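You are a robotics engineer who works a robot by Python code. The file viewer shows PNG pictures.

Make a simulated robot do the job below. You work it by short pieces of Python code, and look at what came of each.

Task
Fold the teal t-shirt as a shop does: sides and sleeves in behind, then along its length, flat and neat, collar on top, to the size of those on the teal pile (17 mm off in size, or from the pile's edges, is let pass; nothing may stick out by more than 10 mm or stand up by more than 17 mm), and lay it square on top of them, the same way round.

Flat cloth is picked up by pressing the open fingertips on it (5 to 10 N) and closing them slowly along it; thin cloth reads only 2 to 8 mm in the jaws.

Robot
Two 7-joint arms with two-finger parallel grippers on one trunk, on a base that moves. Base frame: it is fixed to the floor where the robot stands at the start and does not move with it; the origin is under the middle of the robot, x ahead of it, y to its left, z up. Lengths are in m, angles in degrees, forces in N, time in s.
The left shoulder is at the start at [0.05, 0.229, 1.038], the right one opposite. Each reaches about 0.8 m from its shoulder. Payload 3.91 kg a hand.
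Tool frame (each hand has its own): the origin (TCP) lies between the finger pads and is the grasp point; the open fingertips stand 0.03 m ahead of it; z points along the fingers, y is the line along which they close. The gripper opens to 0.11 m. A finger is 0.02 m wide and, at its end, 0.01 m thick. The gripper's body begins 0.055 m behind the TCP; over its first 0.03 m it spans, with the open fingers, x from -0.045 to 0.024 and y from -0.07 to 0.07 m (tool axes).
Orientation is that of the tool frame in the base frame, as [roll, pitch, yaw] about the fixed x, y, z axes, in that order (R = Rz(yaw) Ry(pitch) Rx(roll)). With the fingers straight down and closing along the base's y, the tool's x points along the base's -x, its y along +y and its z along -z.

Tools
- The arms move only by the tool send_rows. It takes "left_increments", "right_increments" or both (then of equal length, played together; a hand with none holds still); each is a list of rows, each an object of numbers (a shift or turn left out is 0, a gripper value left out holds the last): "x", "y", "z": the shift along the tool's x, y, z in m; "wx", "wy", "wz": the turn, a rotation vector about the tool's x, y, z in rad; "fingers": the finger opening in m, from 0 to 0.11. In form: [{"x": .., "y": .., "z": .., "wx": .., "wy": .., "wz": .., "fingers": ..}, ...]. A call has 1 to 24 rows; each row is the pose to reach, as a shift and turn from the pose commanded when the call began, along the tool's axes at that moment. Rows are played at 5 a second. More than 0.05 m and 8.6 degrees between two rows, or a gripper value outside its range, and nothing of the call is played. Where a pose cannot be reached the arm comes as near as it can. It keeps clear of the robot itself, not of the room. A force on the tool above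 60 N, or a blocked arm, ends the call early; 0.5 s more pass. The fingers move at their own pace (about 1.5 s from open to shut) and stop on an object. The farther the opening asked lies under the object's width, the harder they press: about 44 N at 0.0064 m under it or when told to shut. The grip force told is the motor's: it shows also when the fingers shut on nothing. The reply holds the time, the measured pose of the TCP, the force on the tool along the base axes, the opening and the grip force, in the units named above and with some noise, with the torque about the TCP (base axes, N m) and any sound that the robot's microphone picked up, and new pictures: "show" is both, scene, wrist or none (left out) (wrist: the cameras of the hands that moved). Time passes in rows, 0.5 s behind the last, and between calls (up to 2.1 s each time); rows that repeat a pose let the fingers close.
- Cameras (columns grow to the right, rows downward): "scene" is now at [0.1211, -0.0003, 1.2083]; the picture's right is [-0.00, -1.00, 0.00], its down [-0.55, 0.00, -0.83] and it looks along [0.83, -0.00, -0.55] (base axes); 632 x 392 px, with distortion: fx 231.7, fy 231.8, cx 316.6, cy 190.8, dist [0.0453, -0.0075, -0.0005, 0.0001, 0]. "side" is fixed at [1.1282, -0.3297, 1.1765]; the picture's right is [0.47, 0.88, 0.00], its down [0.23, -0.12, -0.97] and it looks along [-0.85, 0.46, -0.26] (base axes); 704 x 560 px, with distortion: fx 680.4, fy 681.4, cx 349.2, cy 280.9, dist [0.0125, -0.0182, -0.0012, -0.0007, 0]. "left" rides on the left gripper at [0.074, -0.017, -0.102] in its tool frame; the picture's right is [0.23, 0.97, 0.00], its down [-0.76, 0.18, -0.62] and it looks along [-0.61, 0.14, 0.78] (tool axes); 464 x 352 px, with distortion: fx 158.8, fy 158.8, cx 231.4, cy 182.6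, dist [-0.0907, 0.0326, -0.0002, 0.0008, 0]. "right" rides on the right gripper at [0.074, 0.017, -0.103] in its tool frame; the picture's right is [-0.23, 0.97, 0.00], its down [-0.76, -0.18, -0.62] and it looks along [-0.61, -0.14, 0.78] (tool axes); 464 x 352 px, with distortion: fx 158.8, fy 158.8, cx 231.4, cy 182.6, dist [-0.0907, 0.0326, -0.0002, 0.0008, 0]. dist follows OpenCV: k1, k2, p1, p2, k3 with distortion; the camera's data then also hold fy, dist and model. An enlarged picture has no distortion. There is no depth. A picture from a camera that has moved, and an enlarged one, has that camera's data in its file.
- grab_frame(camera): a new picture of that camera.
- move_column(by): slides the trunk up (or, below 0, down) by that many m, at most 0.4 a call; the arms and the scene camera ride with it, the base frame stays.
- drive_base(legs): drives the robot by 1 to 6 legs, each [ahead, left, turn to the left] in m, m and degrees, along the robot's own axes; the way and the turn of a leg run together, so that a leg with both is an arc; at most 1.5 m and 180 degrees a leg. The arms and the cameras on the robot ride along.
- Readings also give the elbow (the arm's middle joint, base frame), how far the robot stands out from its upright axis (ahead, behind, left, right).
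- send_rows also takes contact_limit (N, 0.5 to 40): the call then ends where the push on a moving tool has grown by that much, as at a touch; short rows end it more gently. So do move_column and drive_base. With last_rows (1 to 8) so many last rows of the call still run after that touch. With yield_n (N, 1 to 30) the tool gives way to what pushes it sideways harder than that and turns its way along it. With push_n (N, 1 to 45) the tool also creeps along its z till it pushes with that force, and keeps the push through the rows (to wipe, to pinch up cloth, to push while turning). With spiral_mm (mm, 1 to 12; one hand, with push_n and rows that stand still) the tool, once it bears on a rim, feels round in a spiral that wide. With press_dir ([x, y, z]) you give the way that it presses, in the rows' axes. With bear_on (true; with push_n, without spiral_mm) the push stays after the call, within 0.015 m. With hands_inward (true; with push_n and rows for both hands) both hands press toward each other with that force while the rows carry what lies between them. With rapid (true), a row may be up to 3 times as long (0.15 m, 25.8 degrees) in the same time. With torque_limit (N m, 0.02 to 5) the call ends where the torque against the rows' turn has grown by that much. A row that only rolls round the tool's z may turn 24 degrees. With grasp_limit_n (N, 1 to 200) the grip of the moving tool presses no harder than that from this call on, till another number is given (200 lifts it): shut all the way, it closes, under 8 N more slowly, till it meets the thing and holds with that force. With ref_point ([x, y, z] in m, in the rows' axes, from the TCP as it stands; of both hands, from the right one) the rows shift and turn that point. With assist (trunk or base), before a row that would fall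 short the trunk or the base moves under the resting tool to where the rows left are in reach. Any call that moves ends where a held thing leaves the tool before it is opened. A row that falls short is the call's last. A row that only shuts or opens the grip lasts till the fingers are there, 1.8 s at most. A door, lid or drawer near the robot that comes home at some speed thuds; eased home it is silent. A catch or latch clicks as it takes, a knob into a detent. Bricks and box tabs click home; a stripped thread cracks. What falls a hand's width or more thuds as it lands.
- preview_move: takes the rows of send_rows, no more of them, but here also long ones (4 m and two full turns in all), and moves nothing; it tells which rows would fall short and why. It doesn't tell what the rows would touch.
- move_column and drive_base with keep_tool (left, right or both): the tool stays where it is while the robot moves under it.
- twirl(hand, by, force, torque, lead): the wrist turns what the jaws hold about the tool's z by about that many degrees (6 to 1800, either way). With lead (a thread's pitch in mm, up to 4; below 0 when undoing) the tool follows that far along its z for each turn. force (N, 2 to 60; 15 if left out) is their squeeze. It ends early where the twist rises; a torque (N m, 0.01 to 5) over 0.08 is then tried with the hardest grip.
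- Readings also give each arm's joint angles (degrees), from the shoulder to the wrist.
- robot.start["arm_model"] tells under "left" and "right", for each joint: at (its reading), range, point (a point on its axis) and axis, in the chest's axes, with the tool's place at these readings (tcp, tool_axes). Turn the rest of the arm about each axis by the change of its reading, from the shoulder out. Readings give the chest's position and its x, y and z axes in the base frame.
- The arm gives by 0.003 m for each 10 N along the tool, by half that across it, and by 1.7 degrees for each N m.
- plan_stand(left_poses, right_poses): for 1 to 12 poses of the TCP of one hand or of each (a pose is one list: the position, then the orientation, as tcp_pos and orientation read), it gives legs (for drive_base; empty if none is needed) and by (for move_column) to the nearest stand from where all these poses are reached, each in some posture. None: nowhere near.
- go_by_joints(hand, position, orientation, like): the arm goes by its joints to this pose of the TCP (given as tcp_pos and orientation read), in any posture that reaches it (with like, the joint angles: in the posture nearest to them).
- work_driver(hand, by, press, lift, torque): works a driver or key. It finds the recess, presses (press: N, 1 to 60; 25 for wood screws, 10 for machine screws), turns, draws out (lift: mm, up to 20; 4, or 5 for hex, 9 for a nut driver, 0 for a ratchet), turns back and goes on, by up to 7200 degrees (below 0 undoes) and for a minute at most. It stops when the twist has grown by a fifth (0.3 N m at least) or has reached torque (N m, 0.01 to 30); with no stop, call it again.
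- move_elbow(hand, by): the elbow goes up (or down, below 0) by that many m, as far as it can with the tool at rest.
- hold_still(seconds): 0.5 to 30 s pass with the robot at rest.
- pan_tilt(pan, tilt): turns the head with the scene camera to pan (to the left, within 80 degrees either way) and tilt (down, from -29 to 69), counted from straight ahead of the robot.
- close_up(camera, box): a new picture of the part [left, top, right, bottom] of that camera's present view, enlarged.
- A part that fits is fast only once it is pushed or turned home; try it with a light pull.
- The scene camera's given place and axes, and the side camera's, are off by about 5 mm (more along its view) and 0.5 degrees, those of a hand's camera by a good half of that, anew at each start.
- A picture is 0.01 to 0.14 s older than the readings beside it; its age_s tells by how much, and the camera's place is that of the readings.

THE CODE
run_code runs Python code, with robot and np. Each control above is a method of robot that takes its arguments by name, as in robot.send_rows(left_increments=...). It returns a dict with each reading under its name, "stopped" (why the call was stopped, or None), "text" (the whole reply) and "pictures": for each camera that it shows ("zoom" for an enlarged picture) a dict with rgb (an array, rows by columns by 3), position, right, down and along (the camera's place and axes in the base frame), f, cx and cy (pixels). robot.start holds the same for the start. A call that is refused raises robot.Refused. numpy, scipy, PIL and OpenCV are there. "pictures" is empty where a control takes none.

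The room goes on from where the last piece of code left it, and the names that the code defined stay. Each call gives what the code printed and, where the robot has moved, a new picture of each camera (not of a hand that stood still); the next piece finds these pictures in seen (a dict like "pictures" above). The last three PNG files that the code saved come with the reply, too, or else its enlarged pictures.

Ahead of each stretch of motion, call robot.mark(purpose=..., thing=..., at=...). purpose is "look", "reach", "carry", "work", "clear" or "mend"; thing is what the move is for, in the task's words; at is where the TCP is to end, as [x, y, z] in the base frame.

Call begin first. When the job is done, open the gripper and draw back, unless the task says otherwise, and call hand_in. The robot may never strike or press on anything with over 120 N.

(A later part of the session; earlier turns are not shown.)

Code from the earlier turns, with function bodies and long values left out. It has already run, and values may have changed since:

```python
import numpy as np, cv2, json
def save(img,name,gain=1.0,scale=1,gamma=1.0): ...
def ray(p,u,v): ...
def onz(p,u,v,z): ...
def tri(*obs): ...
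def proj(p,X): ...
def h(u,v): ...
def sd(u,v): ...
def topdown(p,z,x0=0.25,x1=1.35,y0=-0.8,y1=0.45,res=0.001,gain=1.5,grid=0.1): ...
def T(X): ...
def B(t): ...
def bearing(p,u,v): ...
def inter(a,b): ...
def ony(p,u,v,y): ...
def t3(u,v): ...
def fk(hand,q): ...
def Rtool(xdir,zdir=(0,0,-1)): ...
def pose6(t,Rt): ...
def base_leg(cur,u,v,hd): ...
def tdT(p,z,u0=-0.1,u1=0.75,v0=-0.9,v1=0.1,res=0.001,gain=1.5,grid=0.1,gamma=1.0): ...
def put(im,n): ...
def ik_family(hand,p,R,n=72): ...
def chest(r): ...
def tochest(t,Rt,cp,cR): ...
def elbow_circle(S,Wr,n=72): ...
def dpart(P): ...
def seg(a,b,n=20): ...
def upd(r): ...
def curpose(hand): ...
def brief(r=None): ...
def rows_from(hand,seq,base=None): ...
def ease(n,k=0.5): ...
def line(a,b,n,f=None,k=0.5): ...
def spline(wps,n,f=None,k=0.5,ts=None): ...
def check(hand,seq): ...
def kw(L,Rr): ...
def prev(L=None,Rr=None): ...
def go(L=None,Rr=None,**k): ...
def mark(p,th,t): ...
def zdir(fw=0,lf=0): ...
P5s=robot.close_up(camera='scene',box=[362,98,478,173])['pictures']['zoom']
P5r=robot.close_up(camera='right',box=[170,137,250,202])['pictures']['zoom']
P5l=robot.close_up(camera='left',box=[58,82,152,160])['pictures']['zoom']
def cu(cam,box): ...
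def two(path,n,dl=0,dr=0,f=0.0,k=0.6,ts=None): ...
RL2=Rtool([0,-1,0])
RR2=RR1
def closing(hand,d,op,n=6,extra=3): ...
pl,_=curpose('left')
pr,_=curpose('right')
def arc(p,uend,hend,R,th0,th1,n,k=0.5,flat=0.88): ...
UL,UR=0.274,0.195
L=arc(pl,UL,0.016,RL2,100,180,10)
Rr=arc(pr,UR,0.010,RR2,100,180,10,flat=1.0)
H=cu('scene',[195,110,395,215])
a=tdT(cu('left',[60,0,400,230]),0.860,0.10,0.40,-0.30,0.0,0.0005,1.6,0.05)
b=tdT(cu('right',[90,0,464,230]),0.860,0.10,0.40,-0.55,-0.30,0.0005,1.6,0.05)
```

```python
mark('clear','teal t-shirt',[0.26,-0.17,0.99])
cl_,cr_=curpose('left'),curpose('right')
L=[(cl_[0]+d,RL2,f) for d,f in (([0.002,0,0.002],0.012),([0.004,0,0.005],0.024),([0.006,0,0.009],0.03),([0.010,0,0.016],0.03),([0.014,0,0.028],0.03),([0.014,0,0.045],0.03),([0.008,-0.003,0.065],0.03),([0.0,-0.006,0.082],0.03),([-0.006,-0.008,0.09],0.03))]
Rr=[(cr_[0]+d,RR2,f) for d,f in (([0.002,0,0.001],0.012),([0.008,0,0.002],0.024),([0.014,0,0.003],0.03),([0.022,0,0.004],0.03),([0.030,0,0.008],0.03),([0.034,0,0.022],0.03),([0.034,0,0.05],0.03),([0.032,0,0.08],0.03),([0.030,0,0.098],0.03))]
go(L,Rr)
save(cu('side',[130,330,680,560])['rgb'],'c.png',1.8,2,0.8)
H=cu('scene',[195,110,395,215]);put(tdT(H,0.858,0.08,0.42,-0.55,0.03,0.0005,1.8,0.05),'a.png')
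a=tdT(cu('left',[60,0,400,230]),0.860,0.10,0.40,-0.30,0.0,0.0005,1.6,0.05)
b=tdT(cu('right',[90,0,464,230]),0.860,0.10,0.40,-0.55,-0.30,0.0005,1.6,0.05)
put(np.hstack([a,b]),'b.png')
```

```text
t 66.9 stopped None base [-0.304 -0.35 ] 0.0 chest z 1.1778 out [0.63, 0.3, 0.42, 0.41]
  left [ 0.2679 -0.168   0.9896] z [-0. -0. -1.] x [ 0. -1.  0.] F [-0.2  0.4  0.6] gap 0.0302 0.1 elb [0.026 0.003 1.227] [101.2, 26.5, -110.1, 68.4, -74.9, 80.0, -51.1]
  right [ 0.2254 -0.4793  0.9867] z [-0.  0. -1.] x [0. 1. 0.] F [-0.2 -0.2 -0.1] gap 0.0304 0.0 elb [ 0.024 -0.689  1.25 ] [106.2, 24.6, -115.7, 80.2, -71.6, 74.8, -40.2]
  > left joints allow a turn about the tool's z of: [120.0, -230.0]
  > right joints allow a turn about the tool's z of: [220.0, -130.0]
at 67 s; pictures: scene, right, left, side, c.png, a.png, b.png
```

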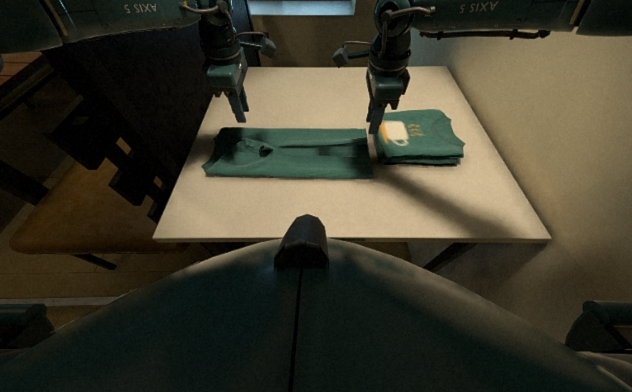

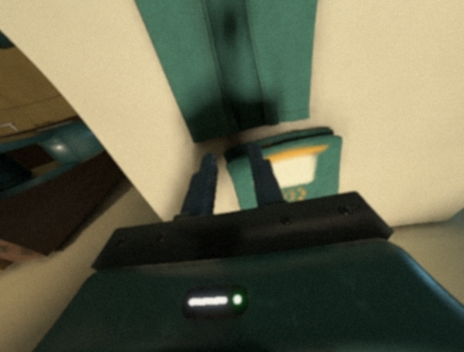

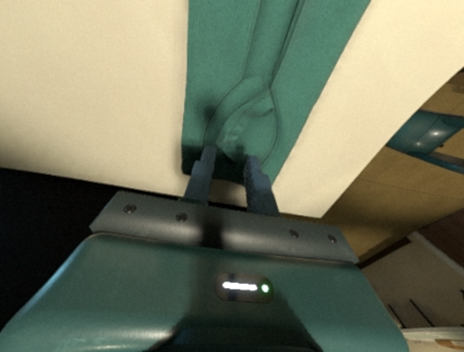

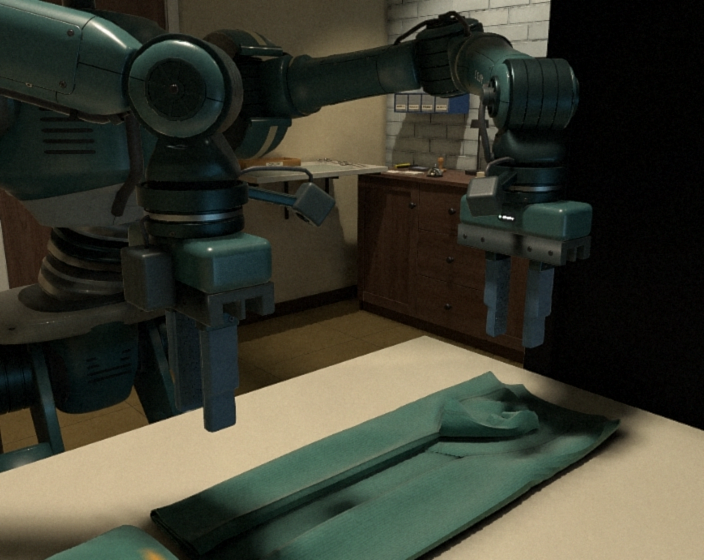

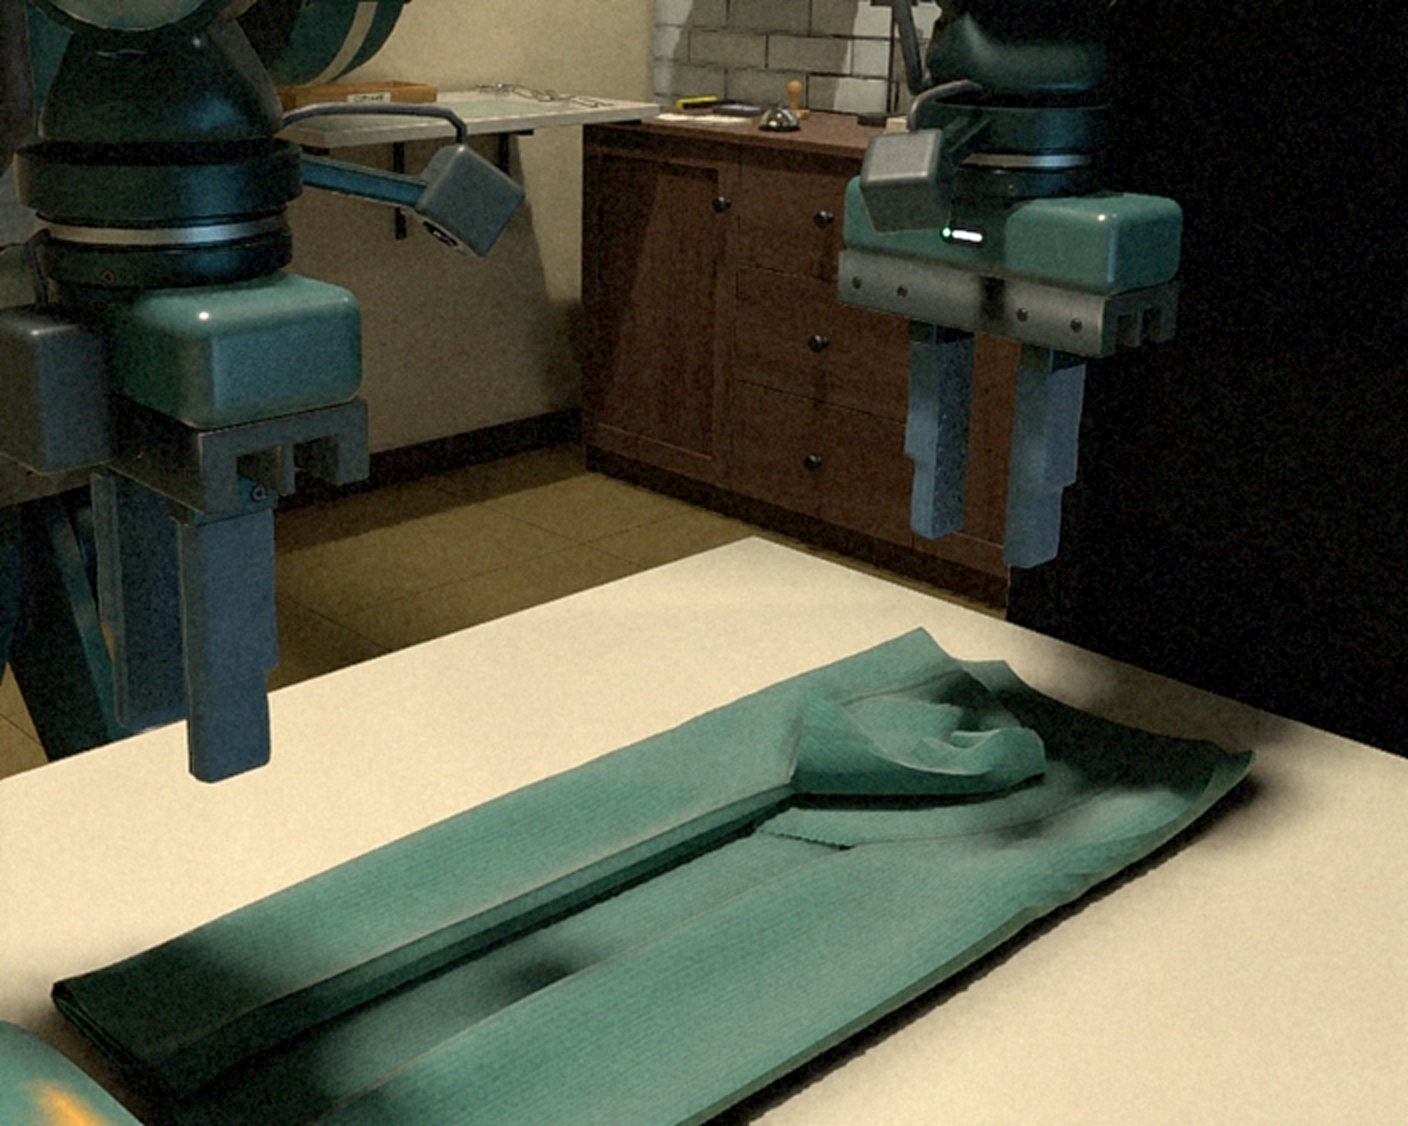

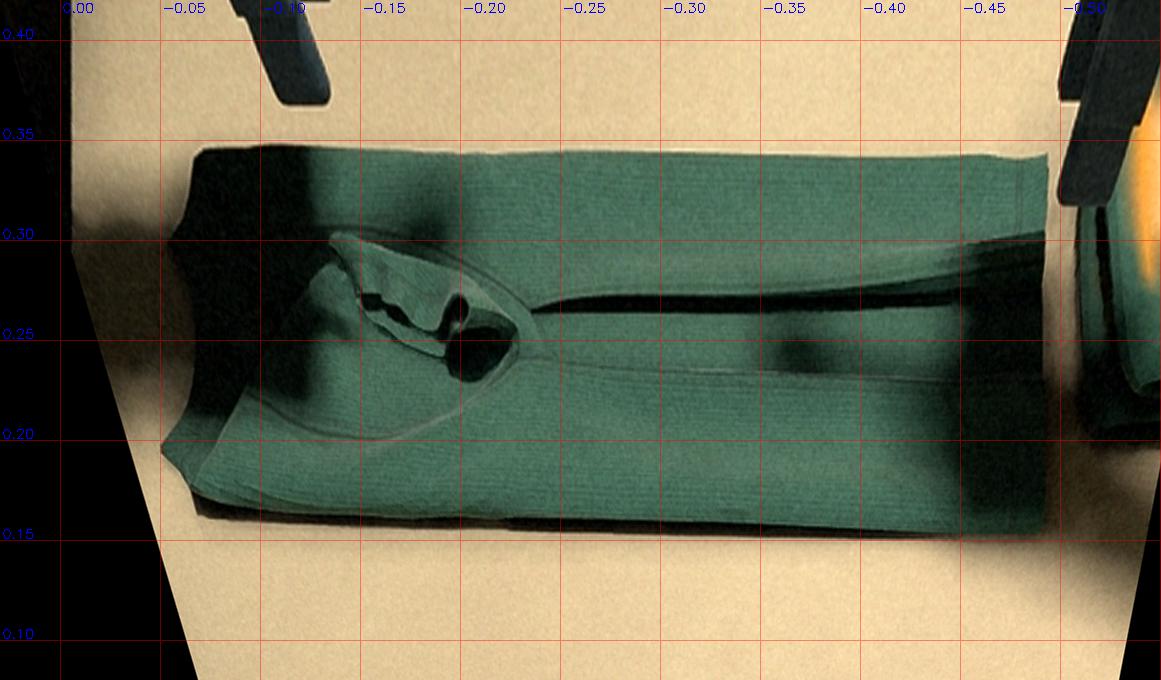

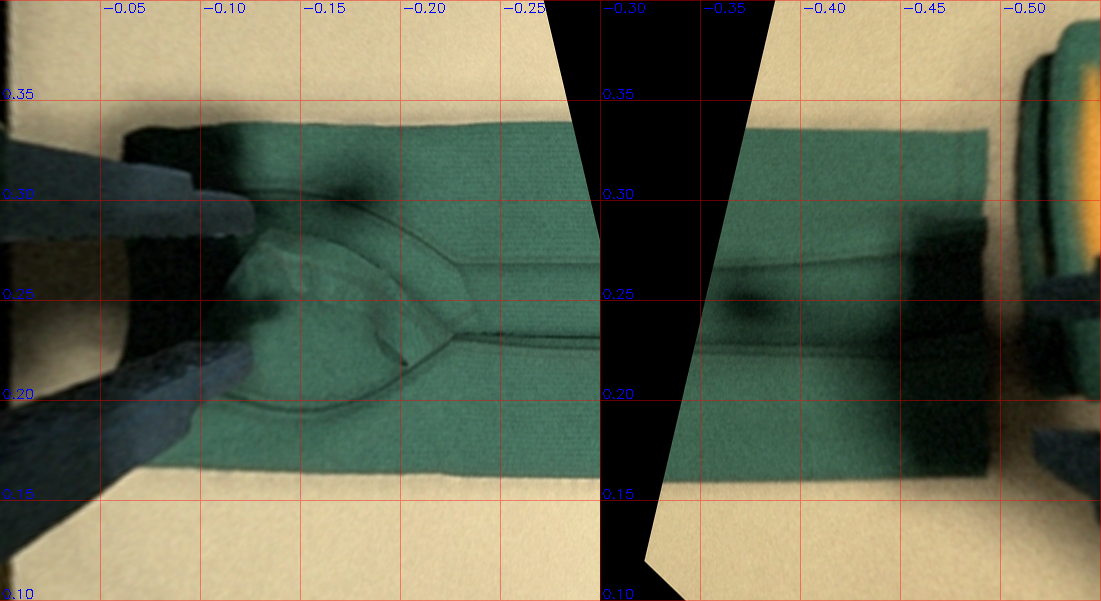

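```python
Cl=cu('left',[200,75,300,175]);Cs=cu('scene',[225,128,295,172]);Cd=cu('side',[425,375,555,465])
save(Cl['rgb'],'a.png',2.0,2,0.7);save(Cs['rgb'],'b.png',2.4,2,0.6);save(Cd['rgb'],'c.png',2.2,2,0.7)
```

```text
at 67 s; pictures: a.png, b.png, c.png
```

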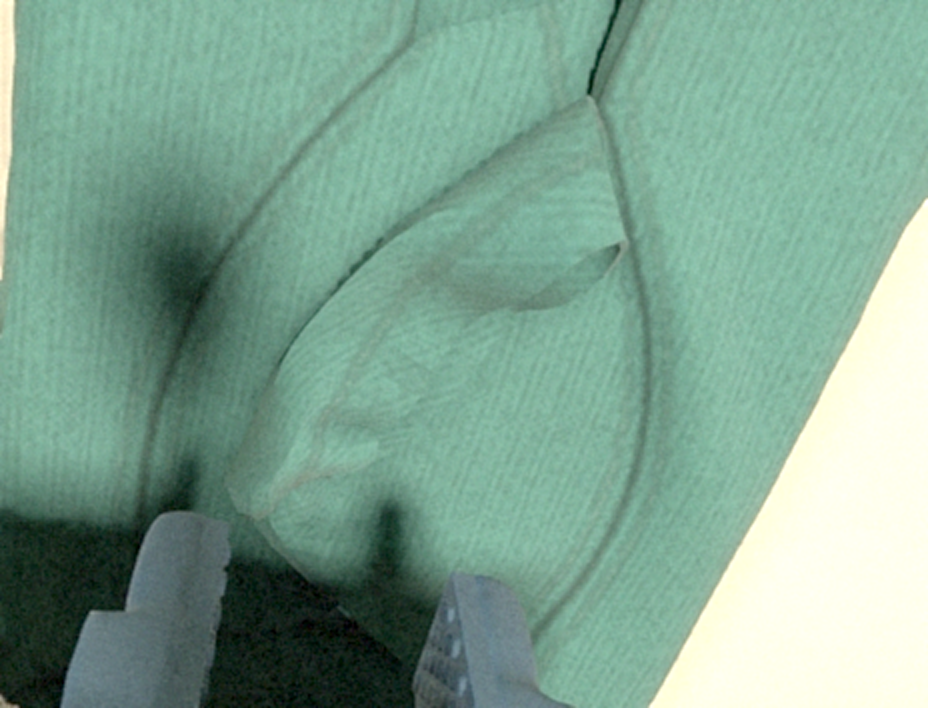

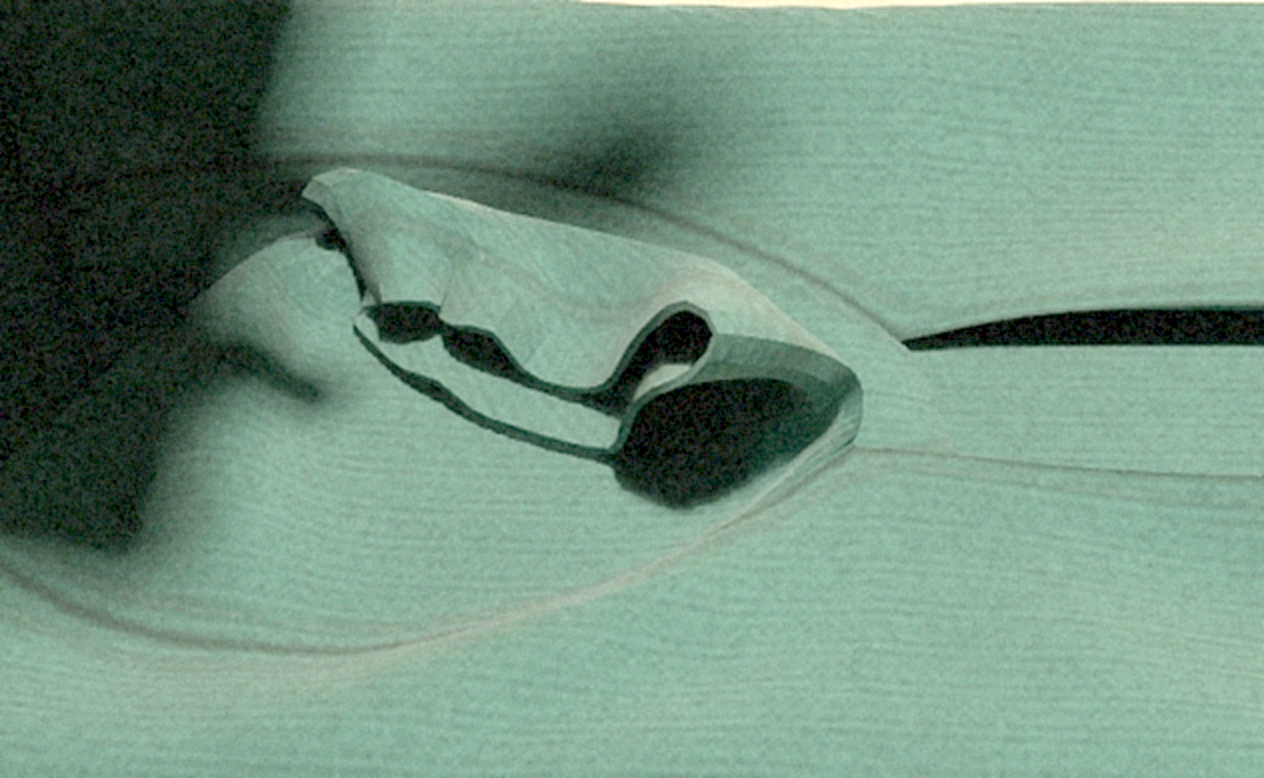

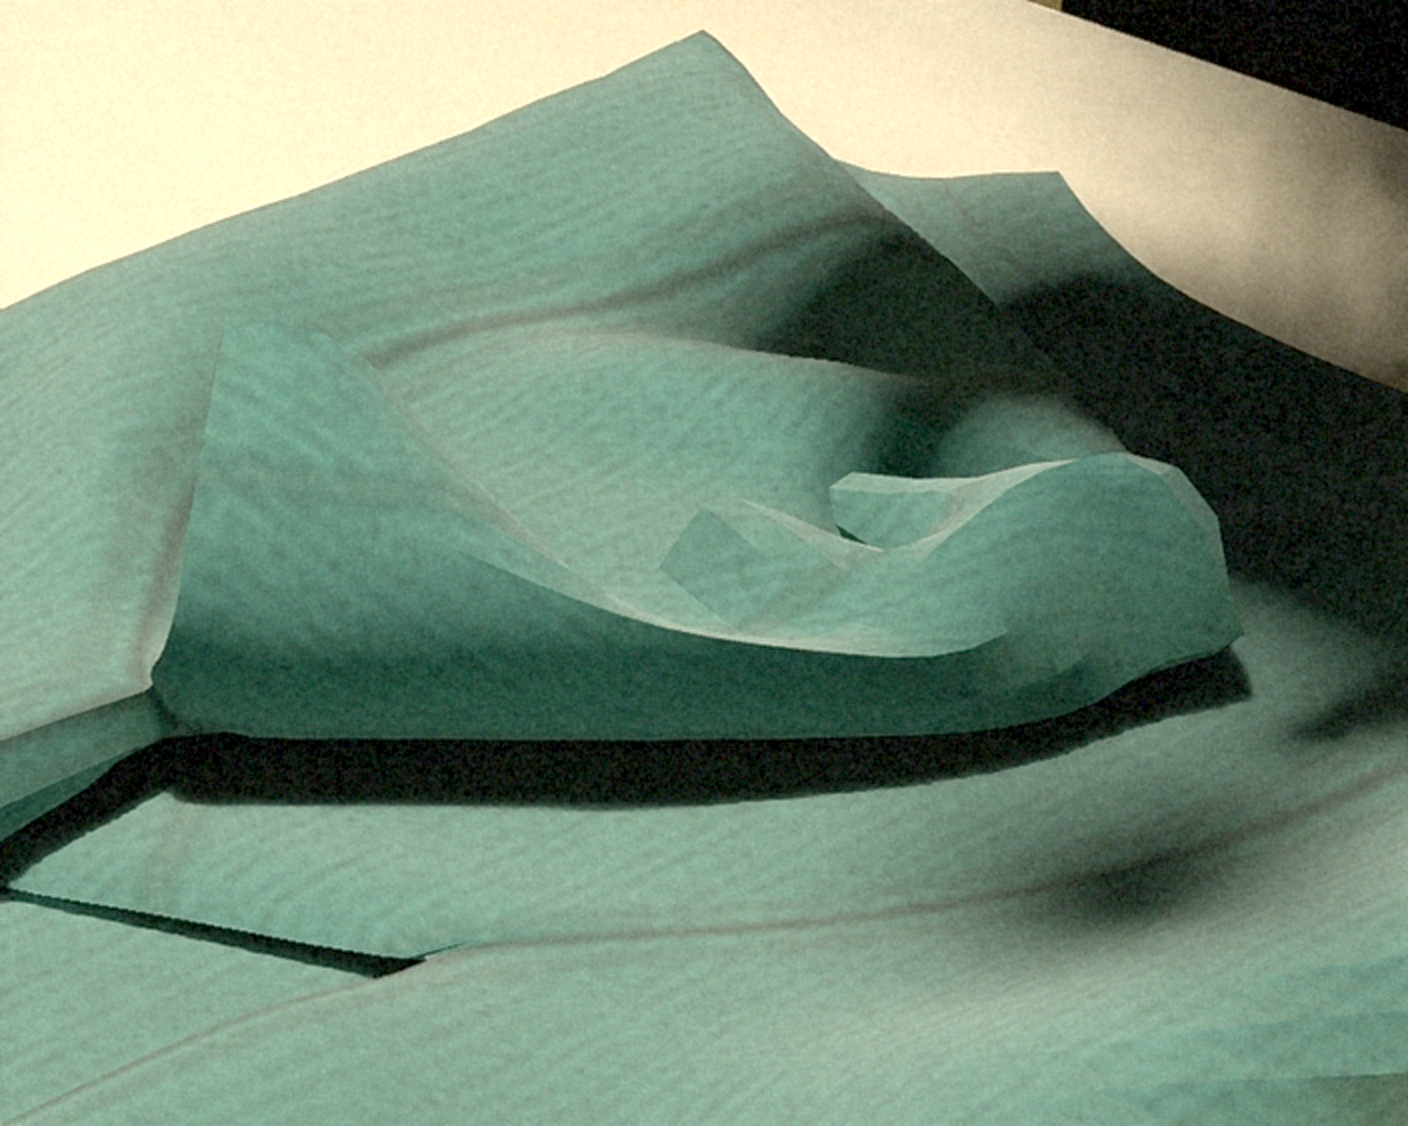

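```python
obs={'corner':[(Cl,624,243),(Cs,708,318),(Cd,228,330)],'pit':[(Cl,592,96),(Cs,855,447),(Cd,150,685)],'tip':[(Cs,385,302),(Cd,845,478)],'crease_top':[(Cl,250,510),(Cs,330,172),(Cd,1150,458)],
'pit1':[(Cl,415,40),(Cs,905,345),(Cd,465,942)],'cuff2':[(Cs,465,327),(Cd,705,510)]}
for k,o in obs.items():
    X,e=tri(*[(p,*h(u,v)) for p,u,v in o]);print(k,T(X).round(4),np.round(e,4))
for k,uv in {'edge_mid':(560,447),'edge_l':(420,385),'edge_r':(612,455),'edge_tip':(356,325)}.items(): print(k,[T(onz(Cs,*h(*uv),z)).round(3) for z in (0.864,0.868)])
put(np.hstack([tdT(Cl,0.87,0.18,0.33,-0.26,-0.09,0.00025,2.0,0.02,0.8),tdT(Cs,0.87,0.18,0.33,-0.26,-0.09,0.00025,2.4,0.02,0.7)]),'a.png')
```

```text
corner [ 0.2261 -0.2149  0.8973] [0.005  0.0024 0.0048]
pit [ 0.2313 -0.2307  0.8677] [0.0046 0.0016 0.0038]
tip [ 0.252  -0.1619  0.8757] [0.0025 0.0025]
crease_top [ 0.277  -0.1465  0.8817] [0.0061 0.0022 0.0045]
pit1 [ 0.2651 -0.2311  0.8567] [0.0044 0.0035 0.0016]
cuff2 [ 0.2468 -0.1751  0.8751] [0.003 0.003]
edge_mid [array([ 0.236, -0.186,  0.864]), array([ 0.232, -0.188,  0.868])]
edge_l [array([ 0.249, -0.163,  0.864]), array([ 0.245, -0.165,  0.868])]
edge_r [array([ 0.234, -0.195,  0.864]), array([ 0.23 , -0.196,  0.868])]
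edge_tip [array([ 0.262, -0.151,  0.864]), array([ 0.258, -0.153,  0.868])]
at 67 s; pictures: a.png
```

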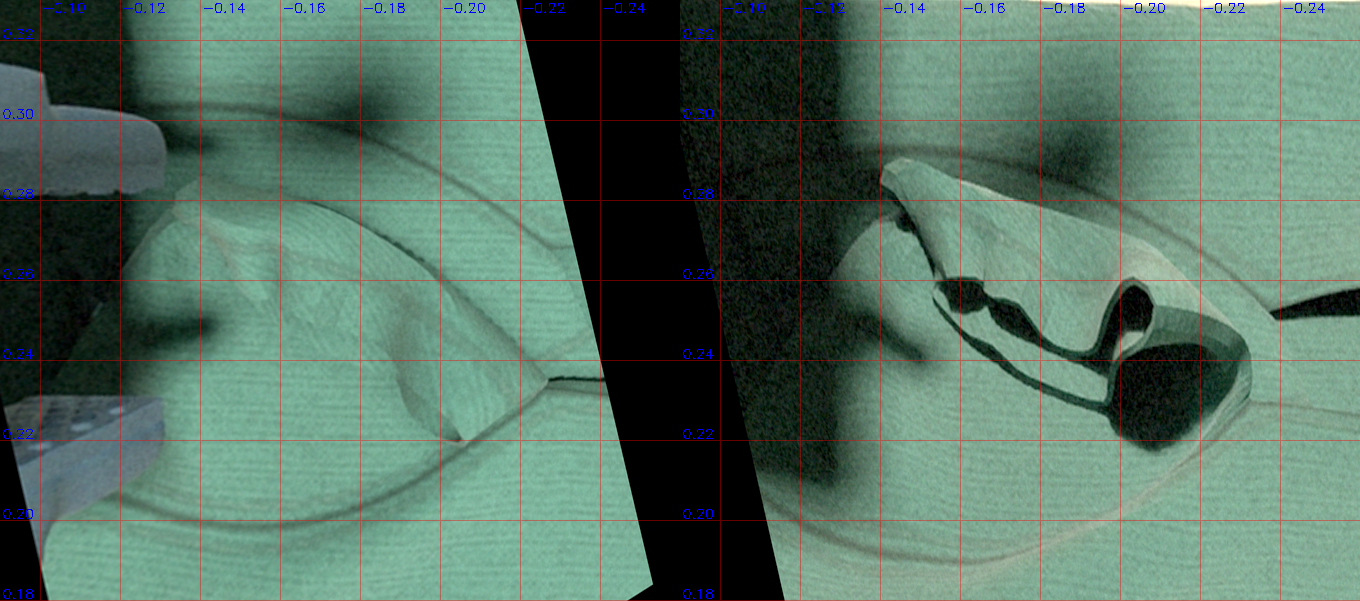

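```python
n_=np.array([0.85,-0.53,0]);n_/=np.linalg.norm(n_)
RB=Rtool(n_)
c0=np.array([0.239,-0.179,0.8985])
mark('mend','teal t-shirt: curled cuff',c0+n_*0.075)
L=spline([curpose('left'),(c0-n_*0.034+[0,0,0.03],RB),(c0-n_*0.030+[0,0,0.002],RB)],11,0.034,k=0.6,ts=[0,0.75,1])
L+=[(c0+n_*s,RB,0.034) for s in np.linspace(-0.022,0.034,9)]
prev(L);go(L)
save(cu('scene',[225,128,295,172])['rgb'],'b.png',2.4,2,0.6);save(cu('side',[400,350,600,490])['rgb'],'c.png',2.2,2,0.7)
```

```text
[(np.float64(0.0137), np.float64(9.4))] every row is in reach
Traceback (most recent call last):
  File "code39", line 8, in <module>
    prev(L);go(L)
            ~~^^^
  File "code18", line 49, in go
    r=upd(robot.send_rows(**kw(L,Rr),**k));brief(r);return r
          ~~~~~~~~~~~~~~~^^^^^^^^^^^^^^^^
Refused: row 5 steps farther than a row can; nothing moved
at 67 s; pictures: scene, side
```

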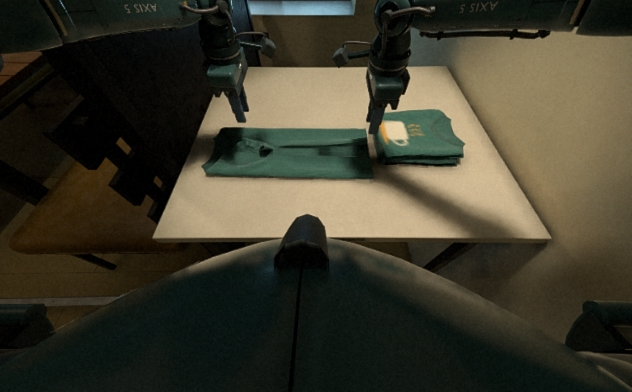

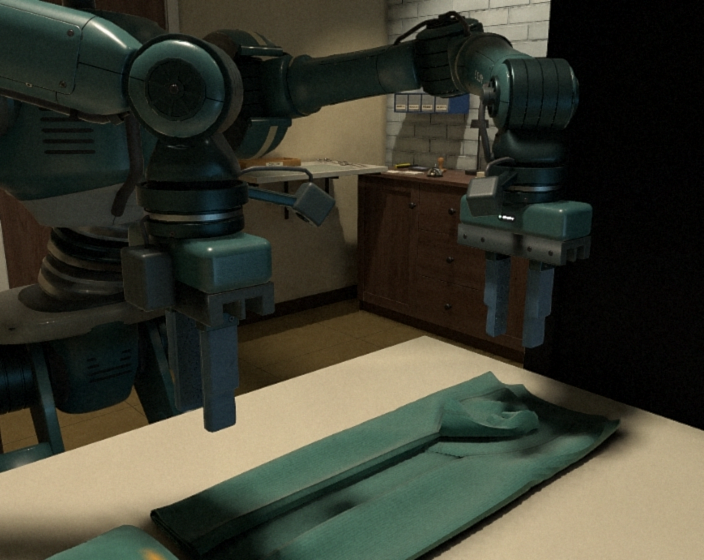

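```python
L=spline([curpose('left'),(c0-n_*0.034+[0,0,0.03],RB),(c0-n_*0.030+[0,0,0.002],RB)],13,0.034,k=0.5,ts=[0,0.75,1])
L+=[(c0+n_*s,RB,0.034) for s in np.linspace(-0.022,0.034,9)]
prev(L);go(L)
save(cu('scene',[225,128,295,172])['rgb'],'b.png',2.4,2,0.6);save(cu('side',[400,350,600,490])['rgb'],'c.png',2.2,2,0.7)
```

```text
[(np.float64(0.0112), np.float64(7.6))] every row is in reach
t 71.7 stopped None base [-0.304 -0.35 ] 0.0 chest z 1.1776 out [0.67, 0.3, 0.39, 0.41]
  left [ 0.2676 -0.1971  0.8986] z [ 0.  0. -1.] x [ 0.85 -0.53  0.  ] F [-0.5  0.5  0.6] gap 0.0343 0.1 elb [ 0.04  -0.028  1.19 ] [94.1, 20.3, -116.6, 64.6, -75.1, 69.1, 8.5]
  right [ 0.2255 -0.4793  0.9866] z [-0. -0. -1.] x [ 0.  1. -0.] F [ 0.1 -0.2 -0.2] gap 0.0304 0.0 elb [ 0.024 -0.689  1.25 ] [106.2, 24.5, -115.7, 80.2, -71.6, 74.8, -40.2]
  > left joints allow a turn about the tool's z of: [180.0, -170.0]
at 72 s; pictures: scene, left, side, b.png, c.png
```

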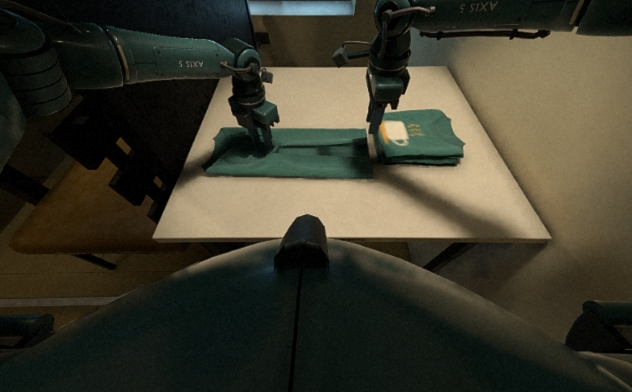

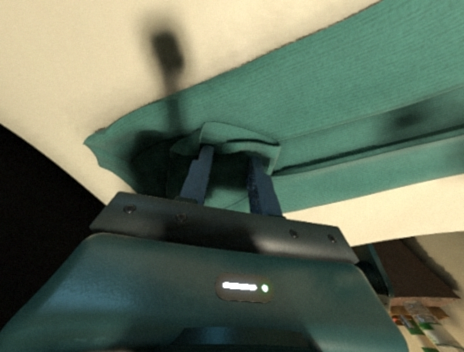

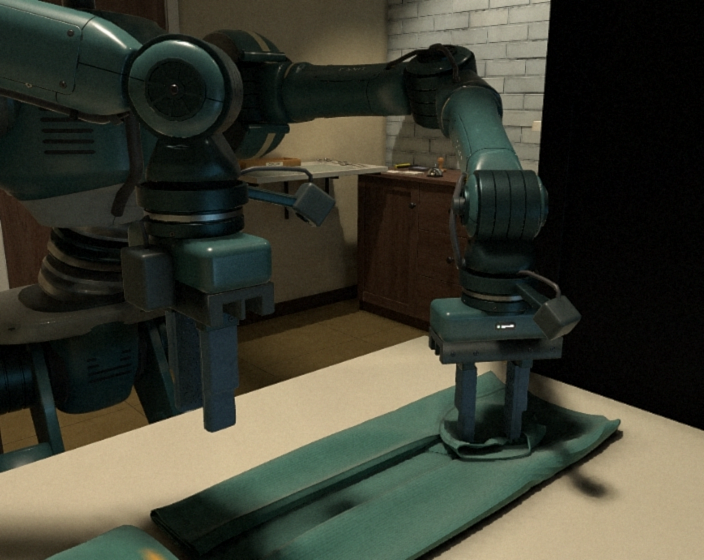

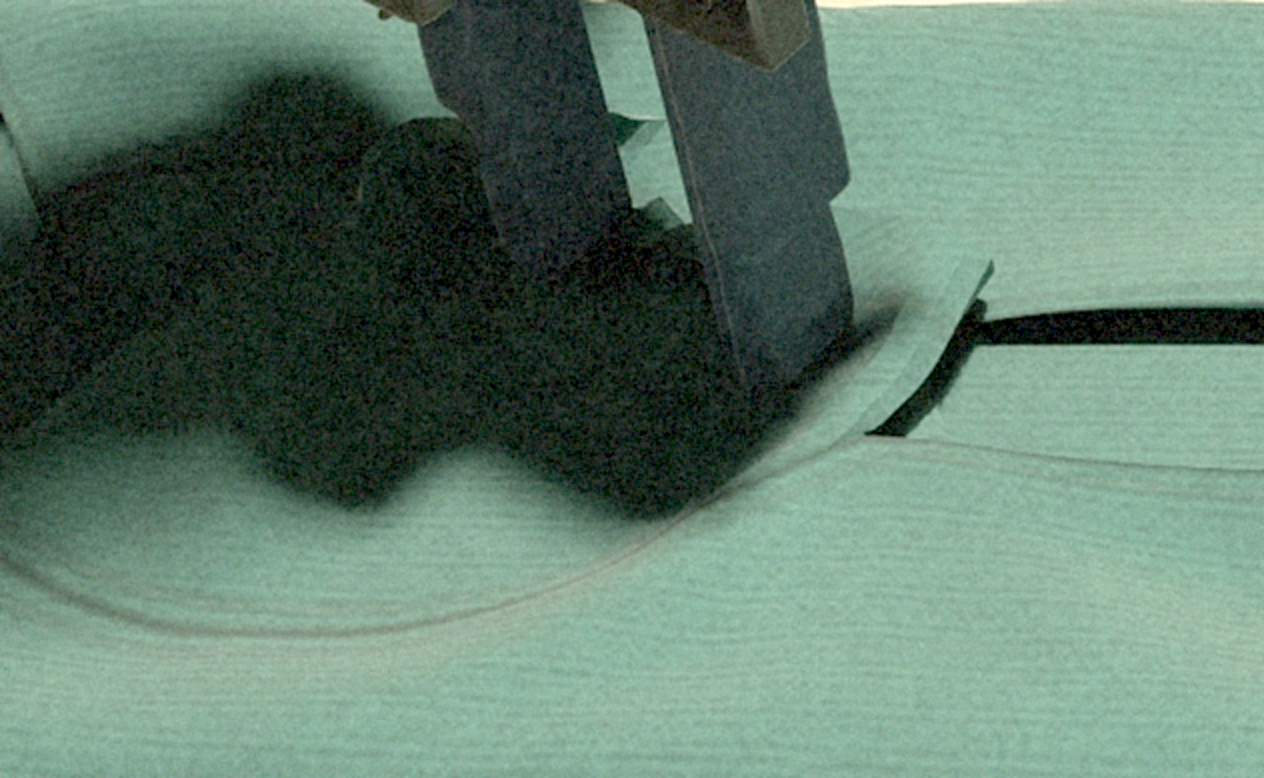

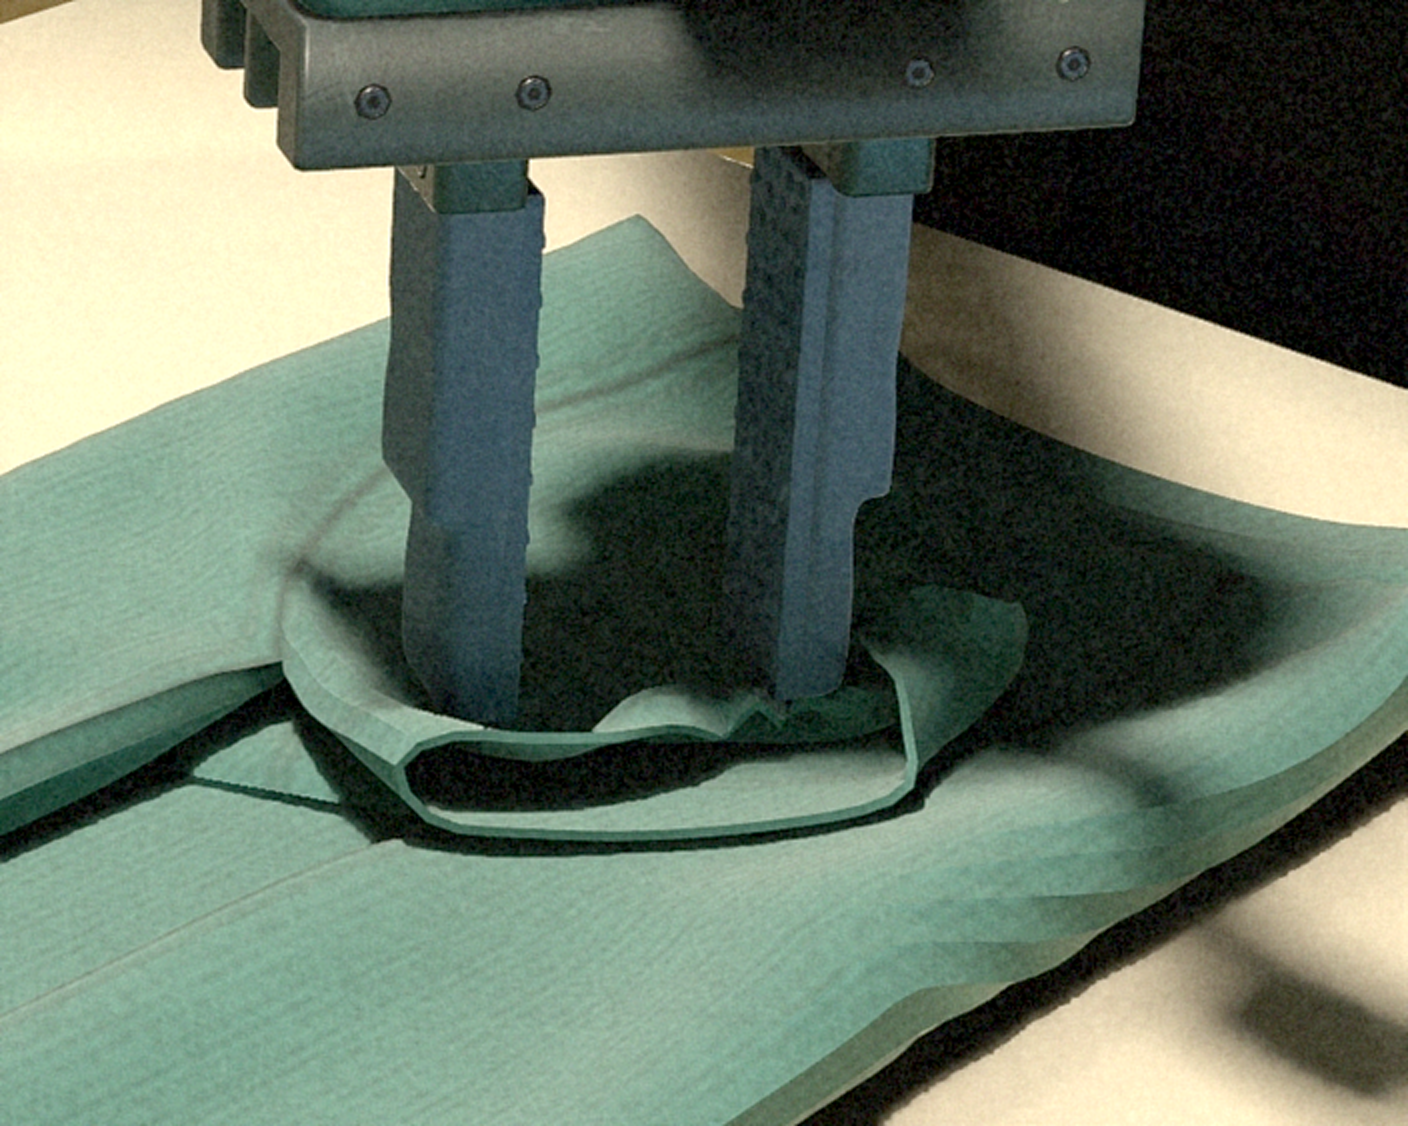

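```python
p=curpose('left')[0]
L=spline([(p,RB),([0.283,-0.197,0.898],RB),([0.300,-0.190,0.8975],RB),([0.312,-0.186,0.8985],RB)],8,0.046,k=0.2)
L+=[(np.array(q),RB,0.046) for q in ([0.315,-0.186,0.908],[0.314,-0.188,0.93],[0.305,-0.195,0.96],[0.295,-0.205,0.98],[0.29,-0.21,0.988])]
prev(L);go(L)
save(cu('scene',[200,115,310,185])['rgb'],'b.png',2.4,2,0.6);save(cu('side',[400,350,640,500])['rgb'],'c.png',2.2,2,0.7)
```

```text
[(np.float64(0.0321), np.float64(0.3))] every row is in reach
t 74.8 stopped None base [-0.304 -0.35 ] 0.0 chest z 1.1776 out [0.69, 0.3, 0.37, 0.41]
  left [ 0.2902 -0.2095  0.9874] z [ 0.  0. -1.] x [ 0.85 -0.53  0.  ] F [-0.1  0.7  0. ] gap 0.0463 0.0 elb [ 0.041 -0.046  1.225] [100.4, 17.0, -112.0, 57.7, -71.4, 79.6, 5.4]
  right [ 0.2255 -0.4793  0.9866] z [-0. -0. -1.] x [ 0.  1. -0.] F [ 0.2 -0.1  0. ] gap 0.0304 0.1 elb [ 0.024 -0.689  1.25 ] [106.2, 24.5, -115.7, 80.2, -71.6, 74.8, -40.2]
  > left joints allow a turn about the tool's z of: [170.0, -170.0]
at 75 s; pictures: scene, left, side, b.png, c.png
```

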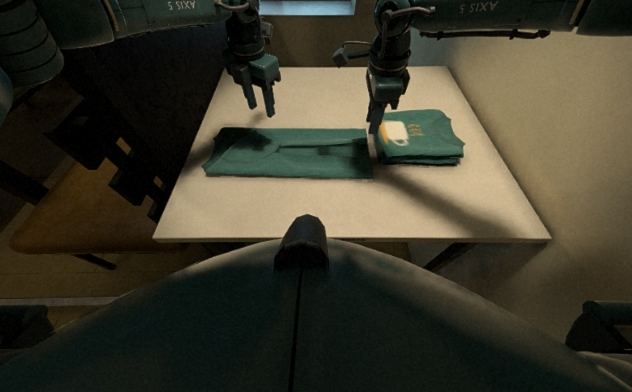

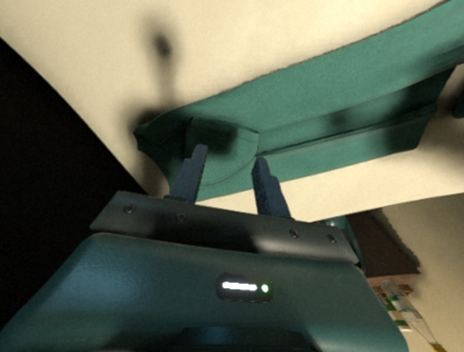

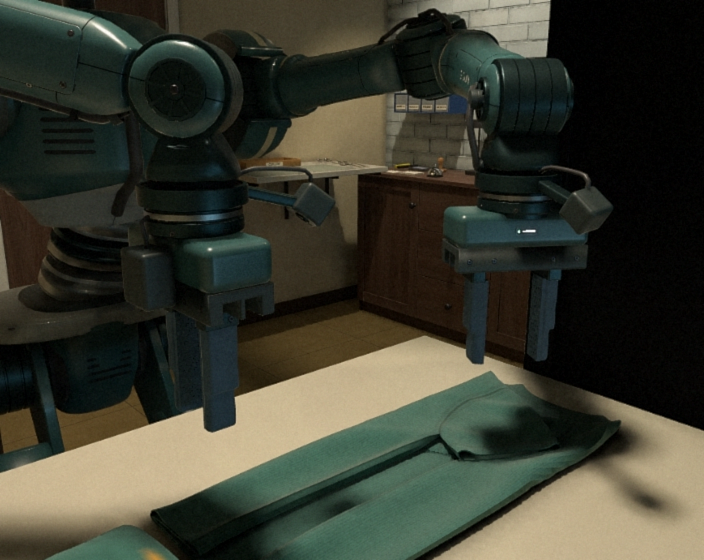

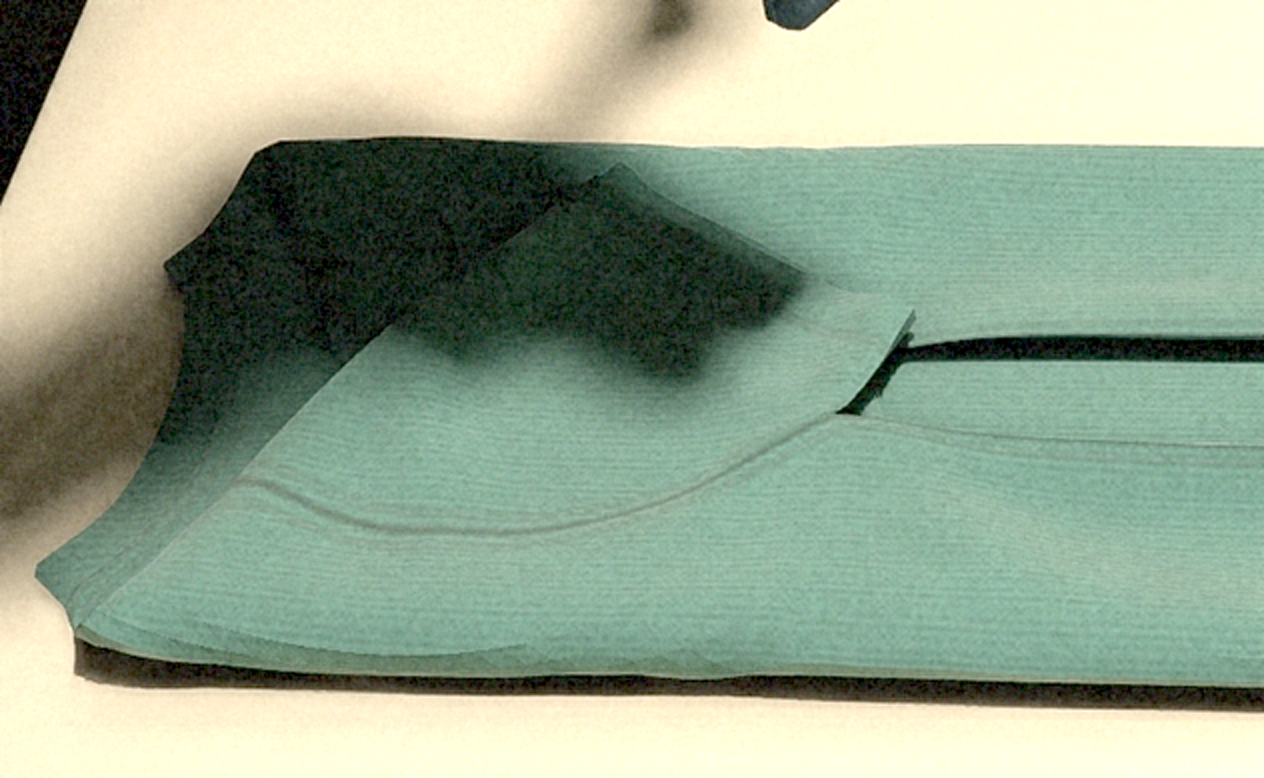

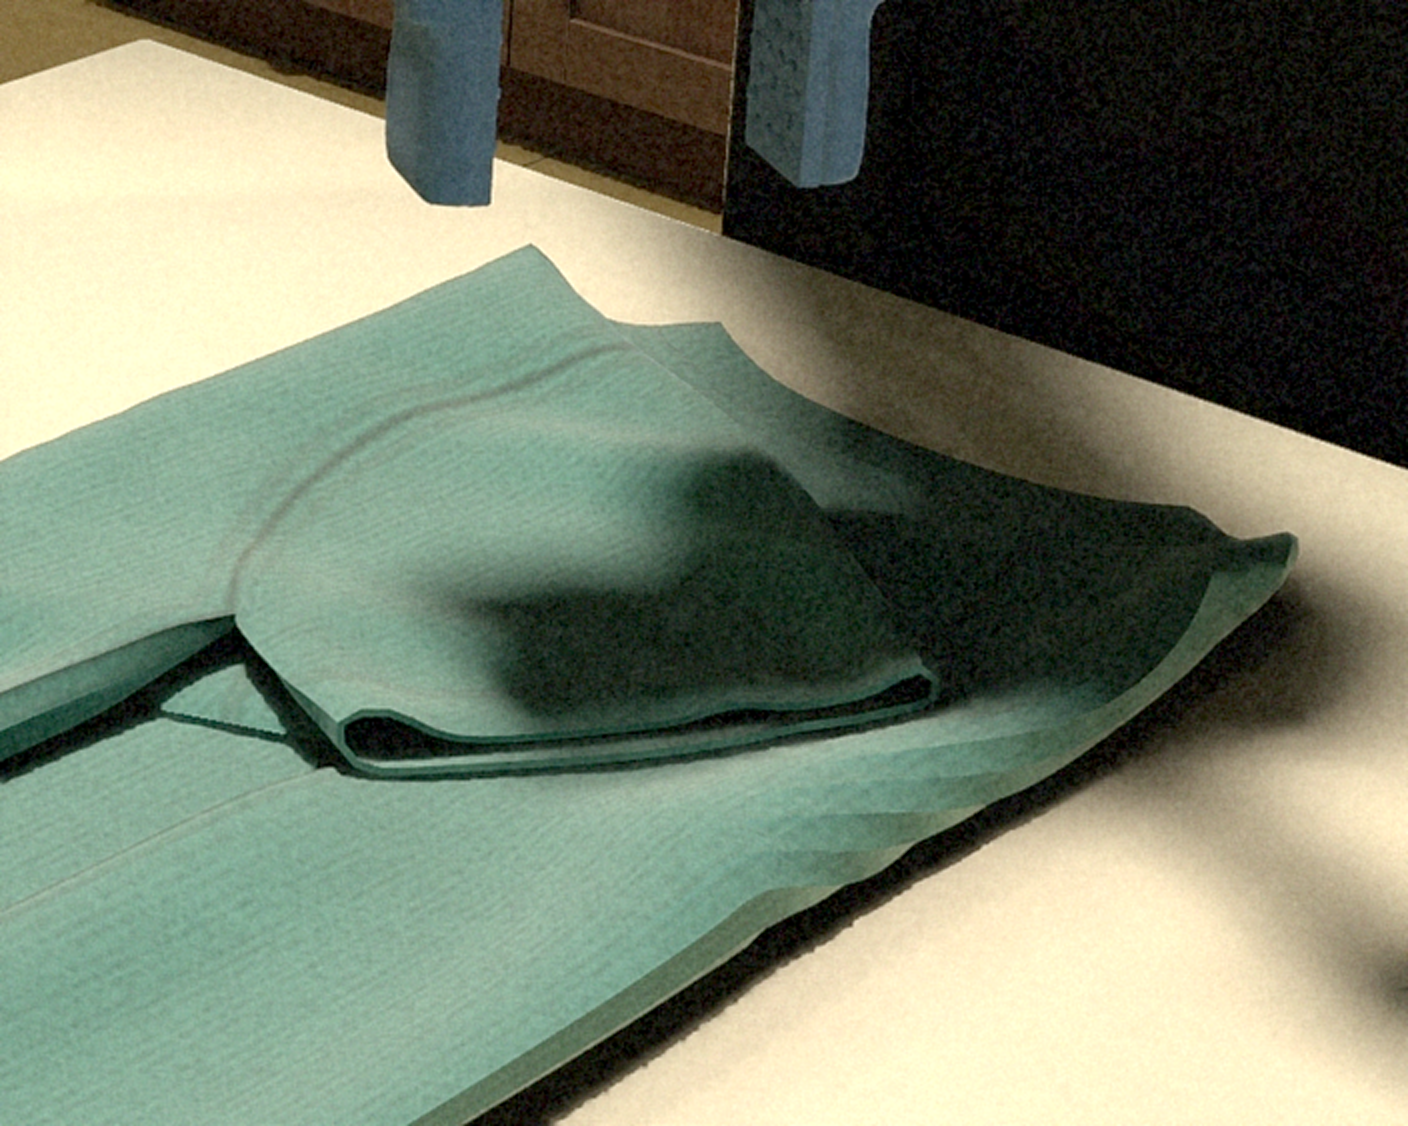

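```python
ims=[]
for p,g in ((P5r,1.3),(P5l,1.2),(P5s,1.8)):
    ims.append(tdT(p,0.88,0.17,0.44,-0.78,-0.49,0.0006,g,0.02))
ims2=[]
for p,g in ((P5r,1.3),(P5l,1.2),(P5s,1.8)):
    ims2.append(tdT(p,0.857,0.17,0.44,-0.78,-0.49,0.0006,g,0.02))
put(np.vstack([np.hstack(ims),np.hstack(ims2)]),'a.png')
save(P5s['rgb'],'b.png',1.8,2);save(P5l['rgb'],'c.png',1.3,2)
```

```text
at 75 s; pictures: a.png, b.png, c.png
```

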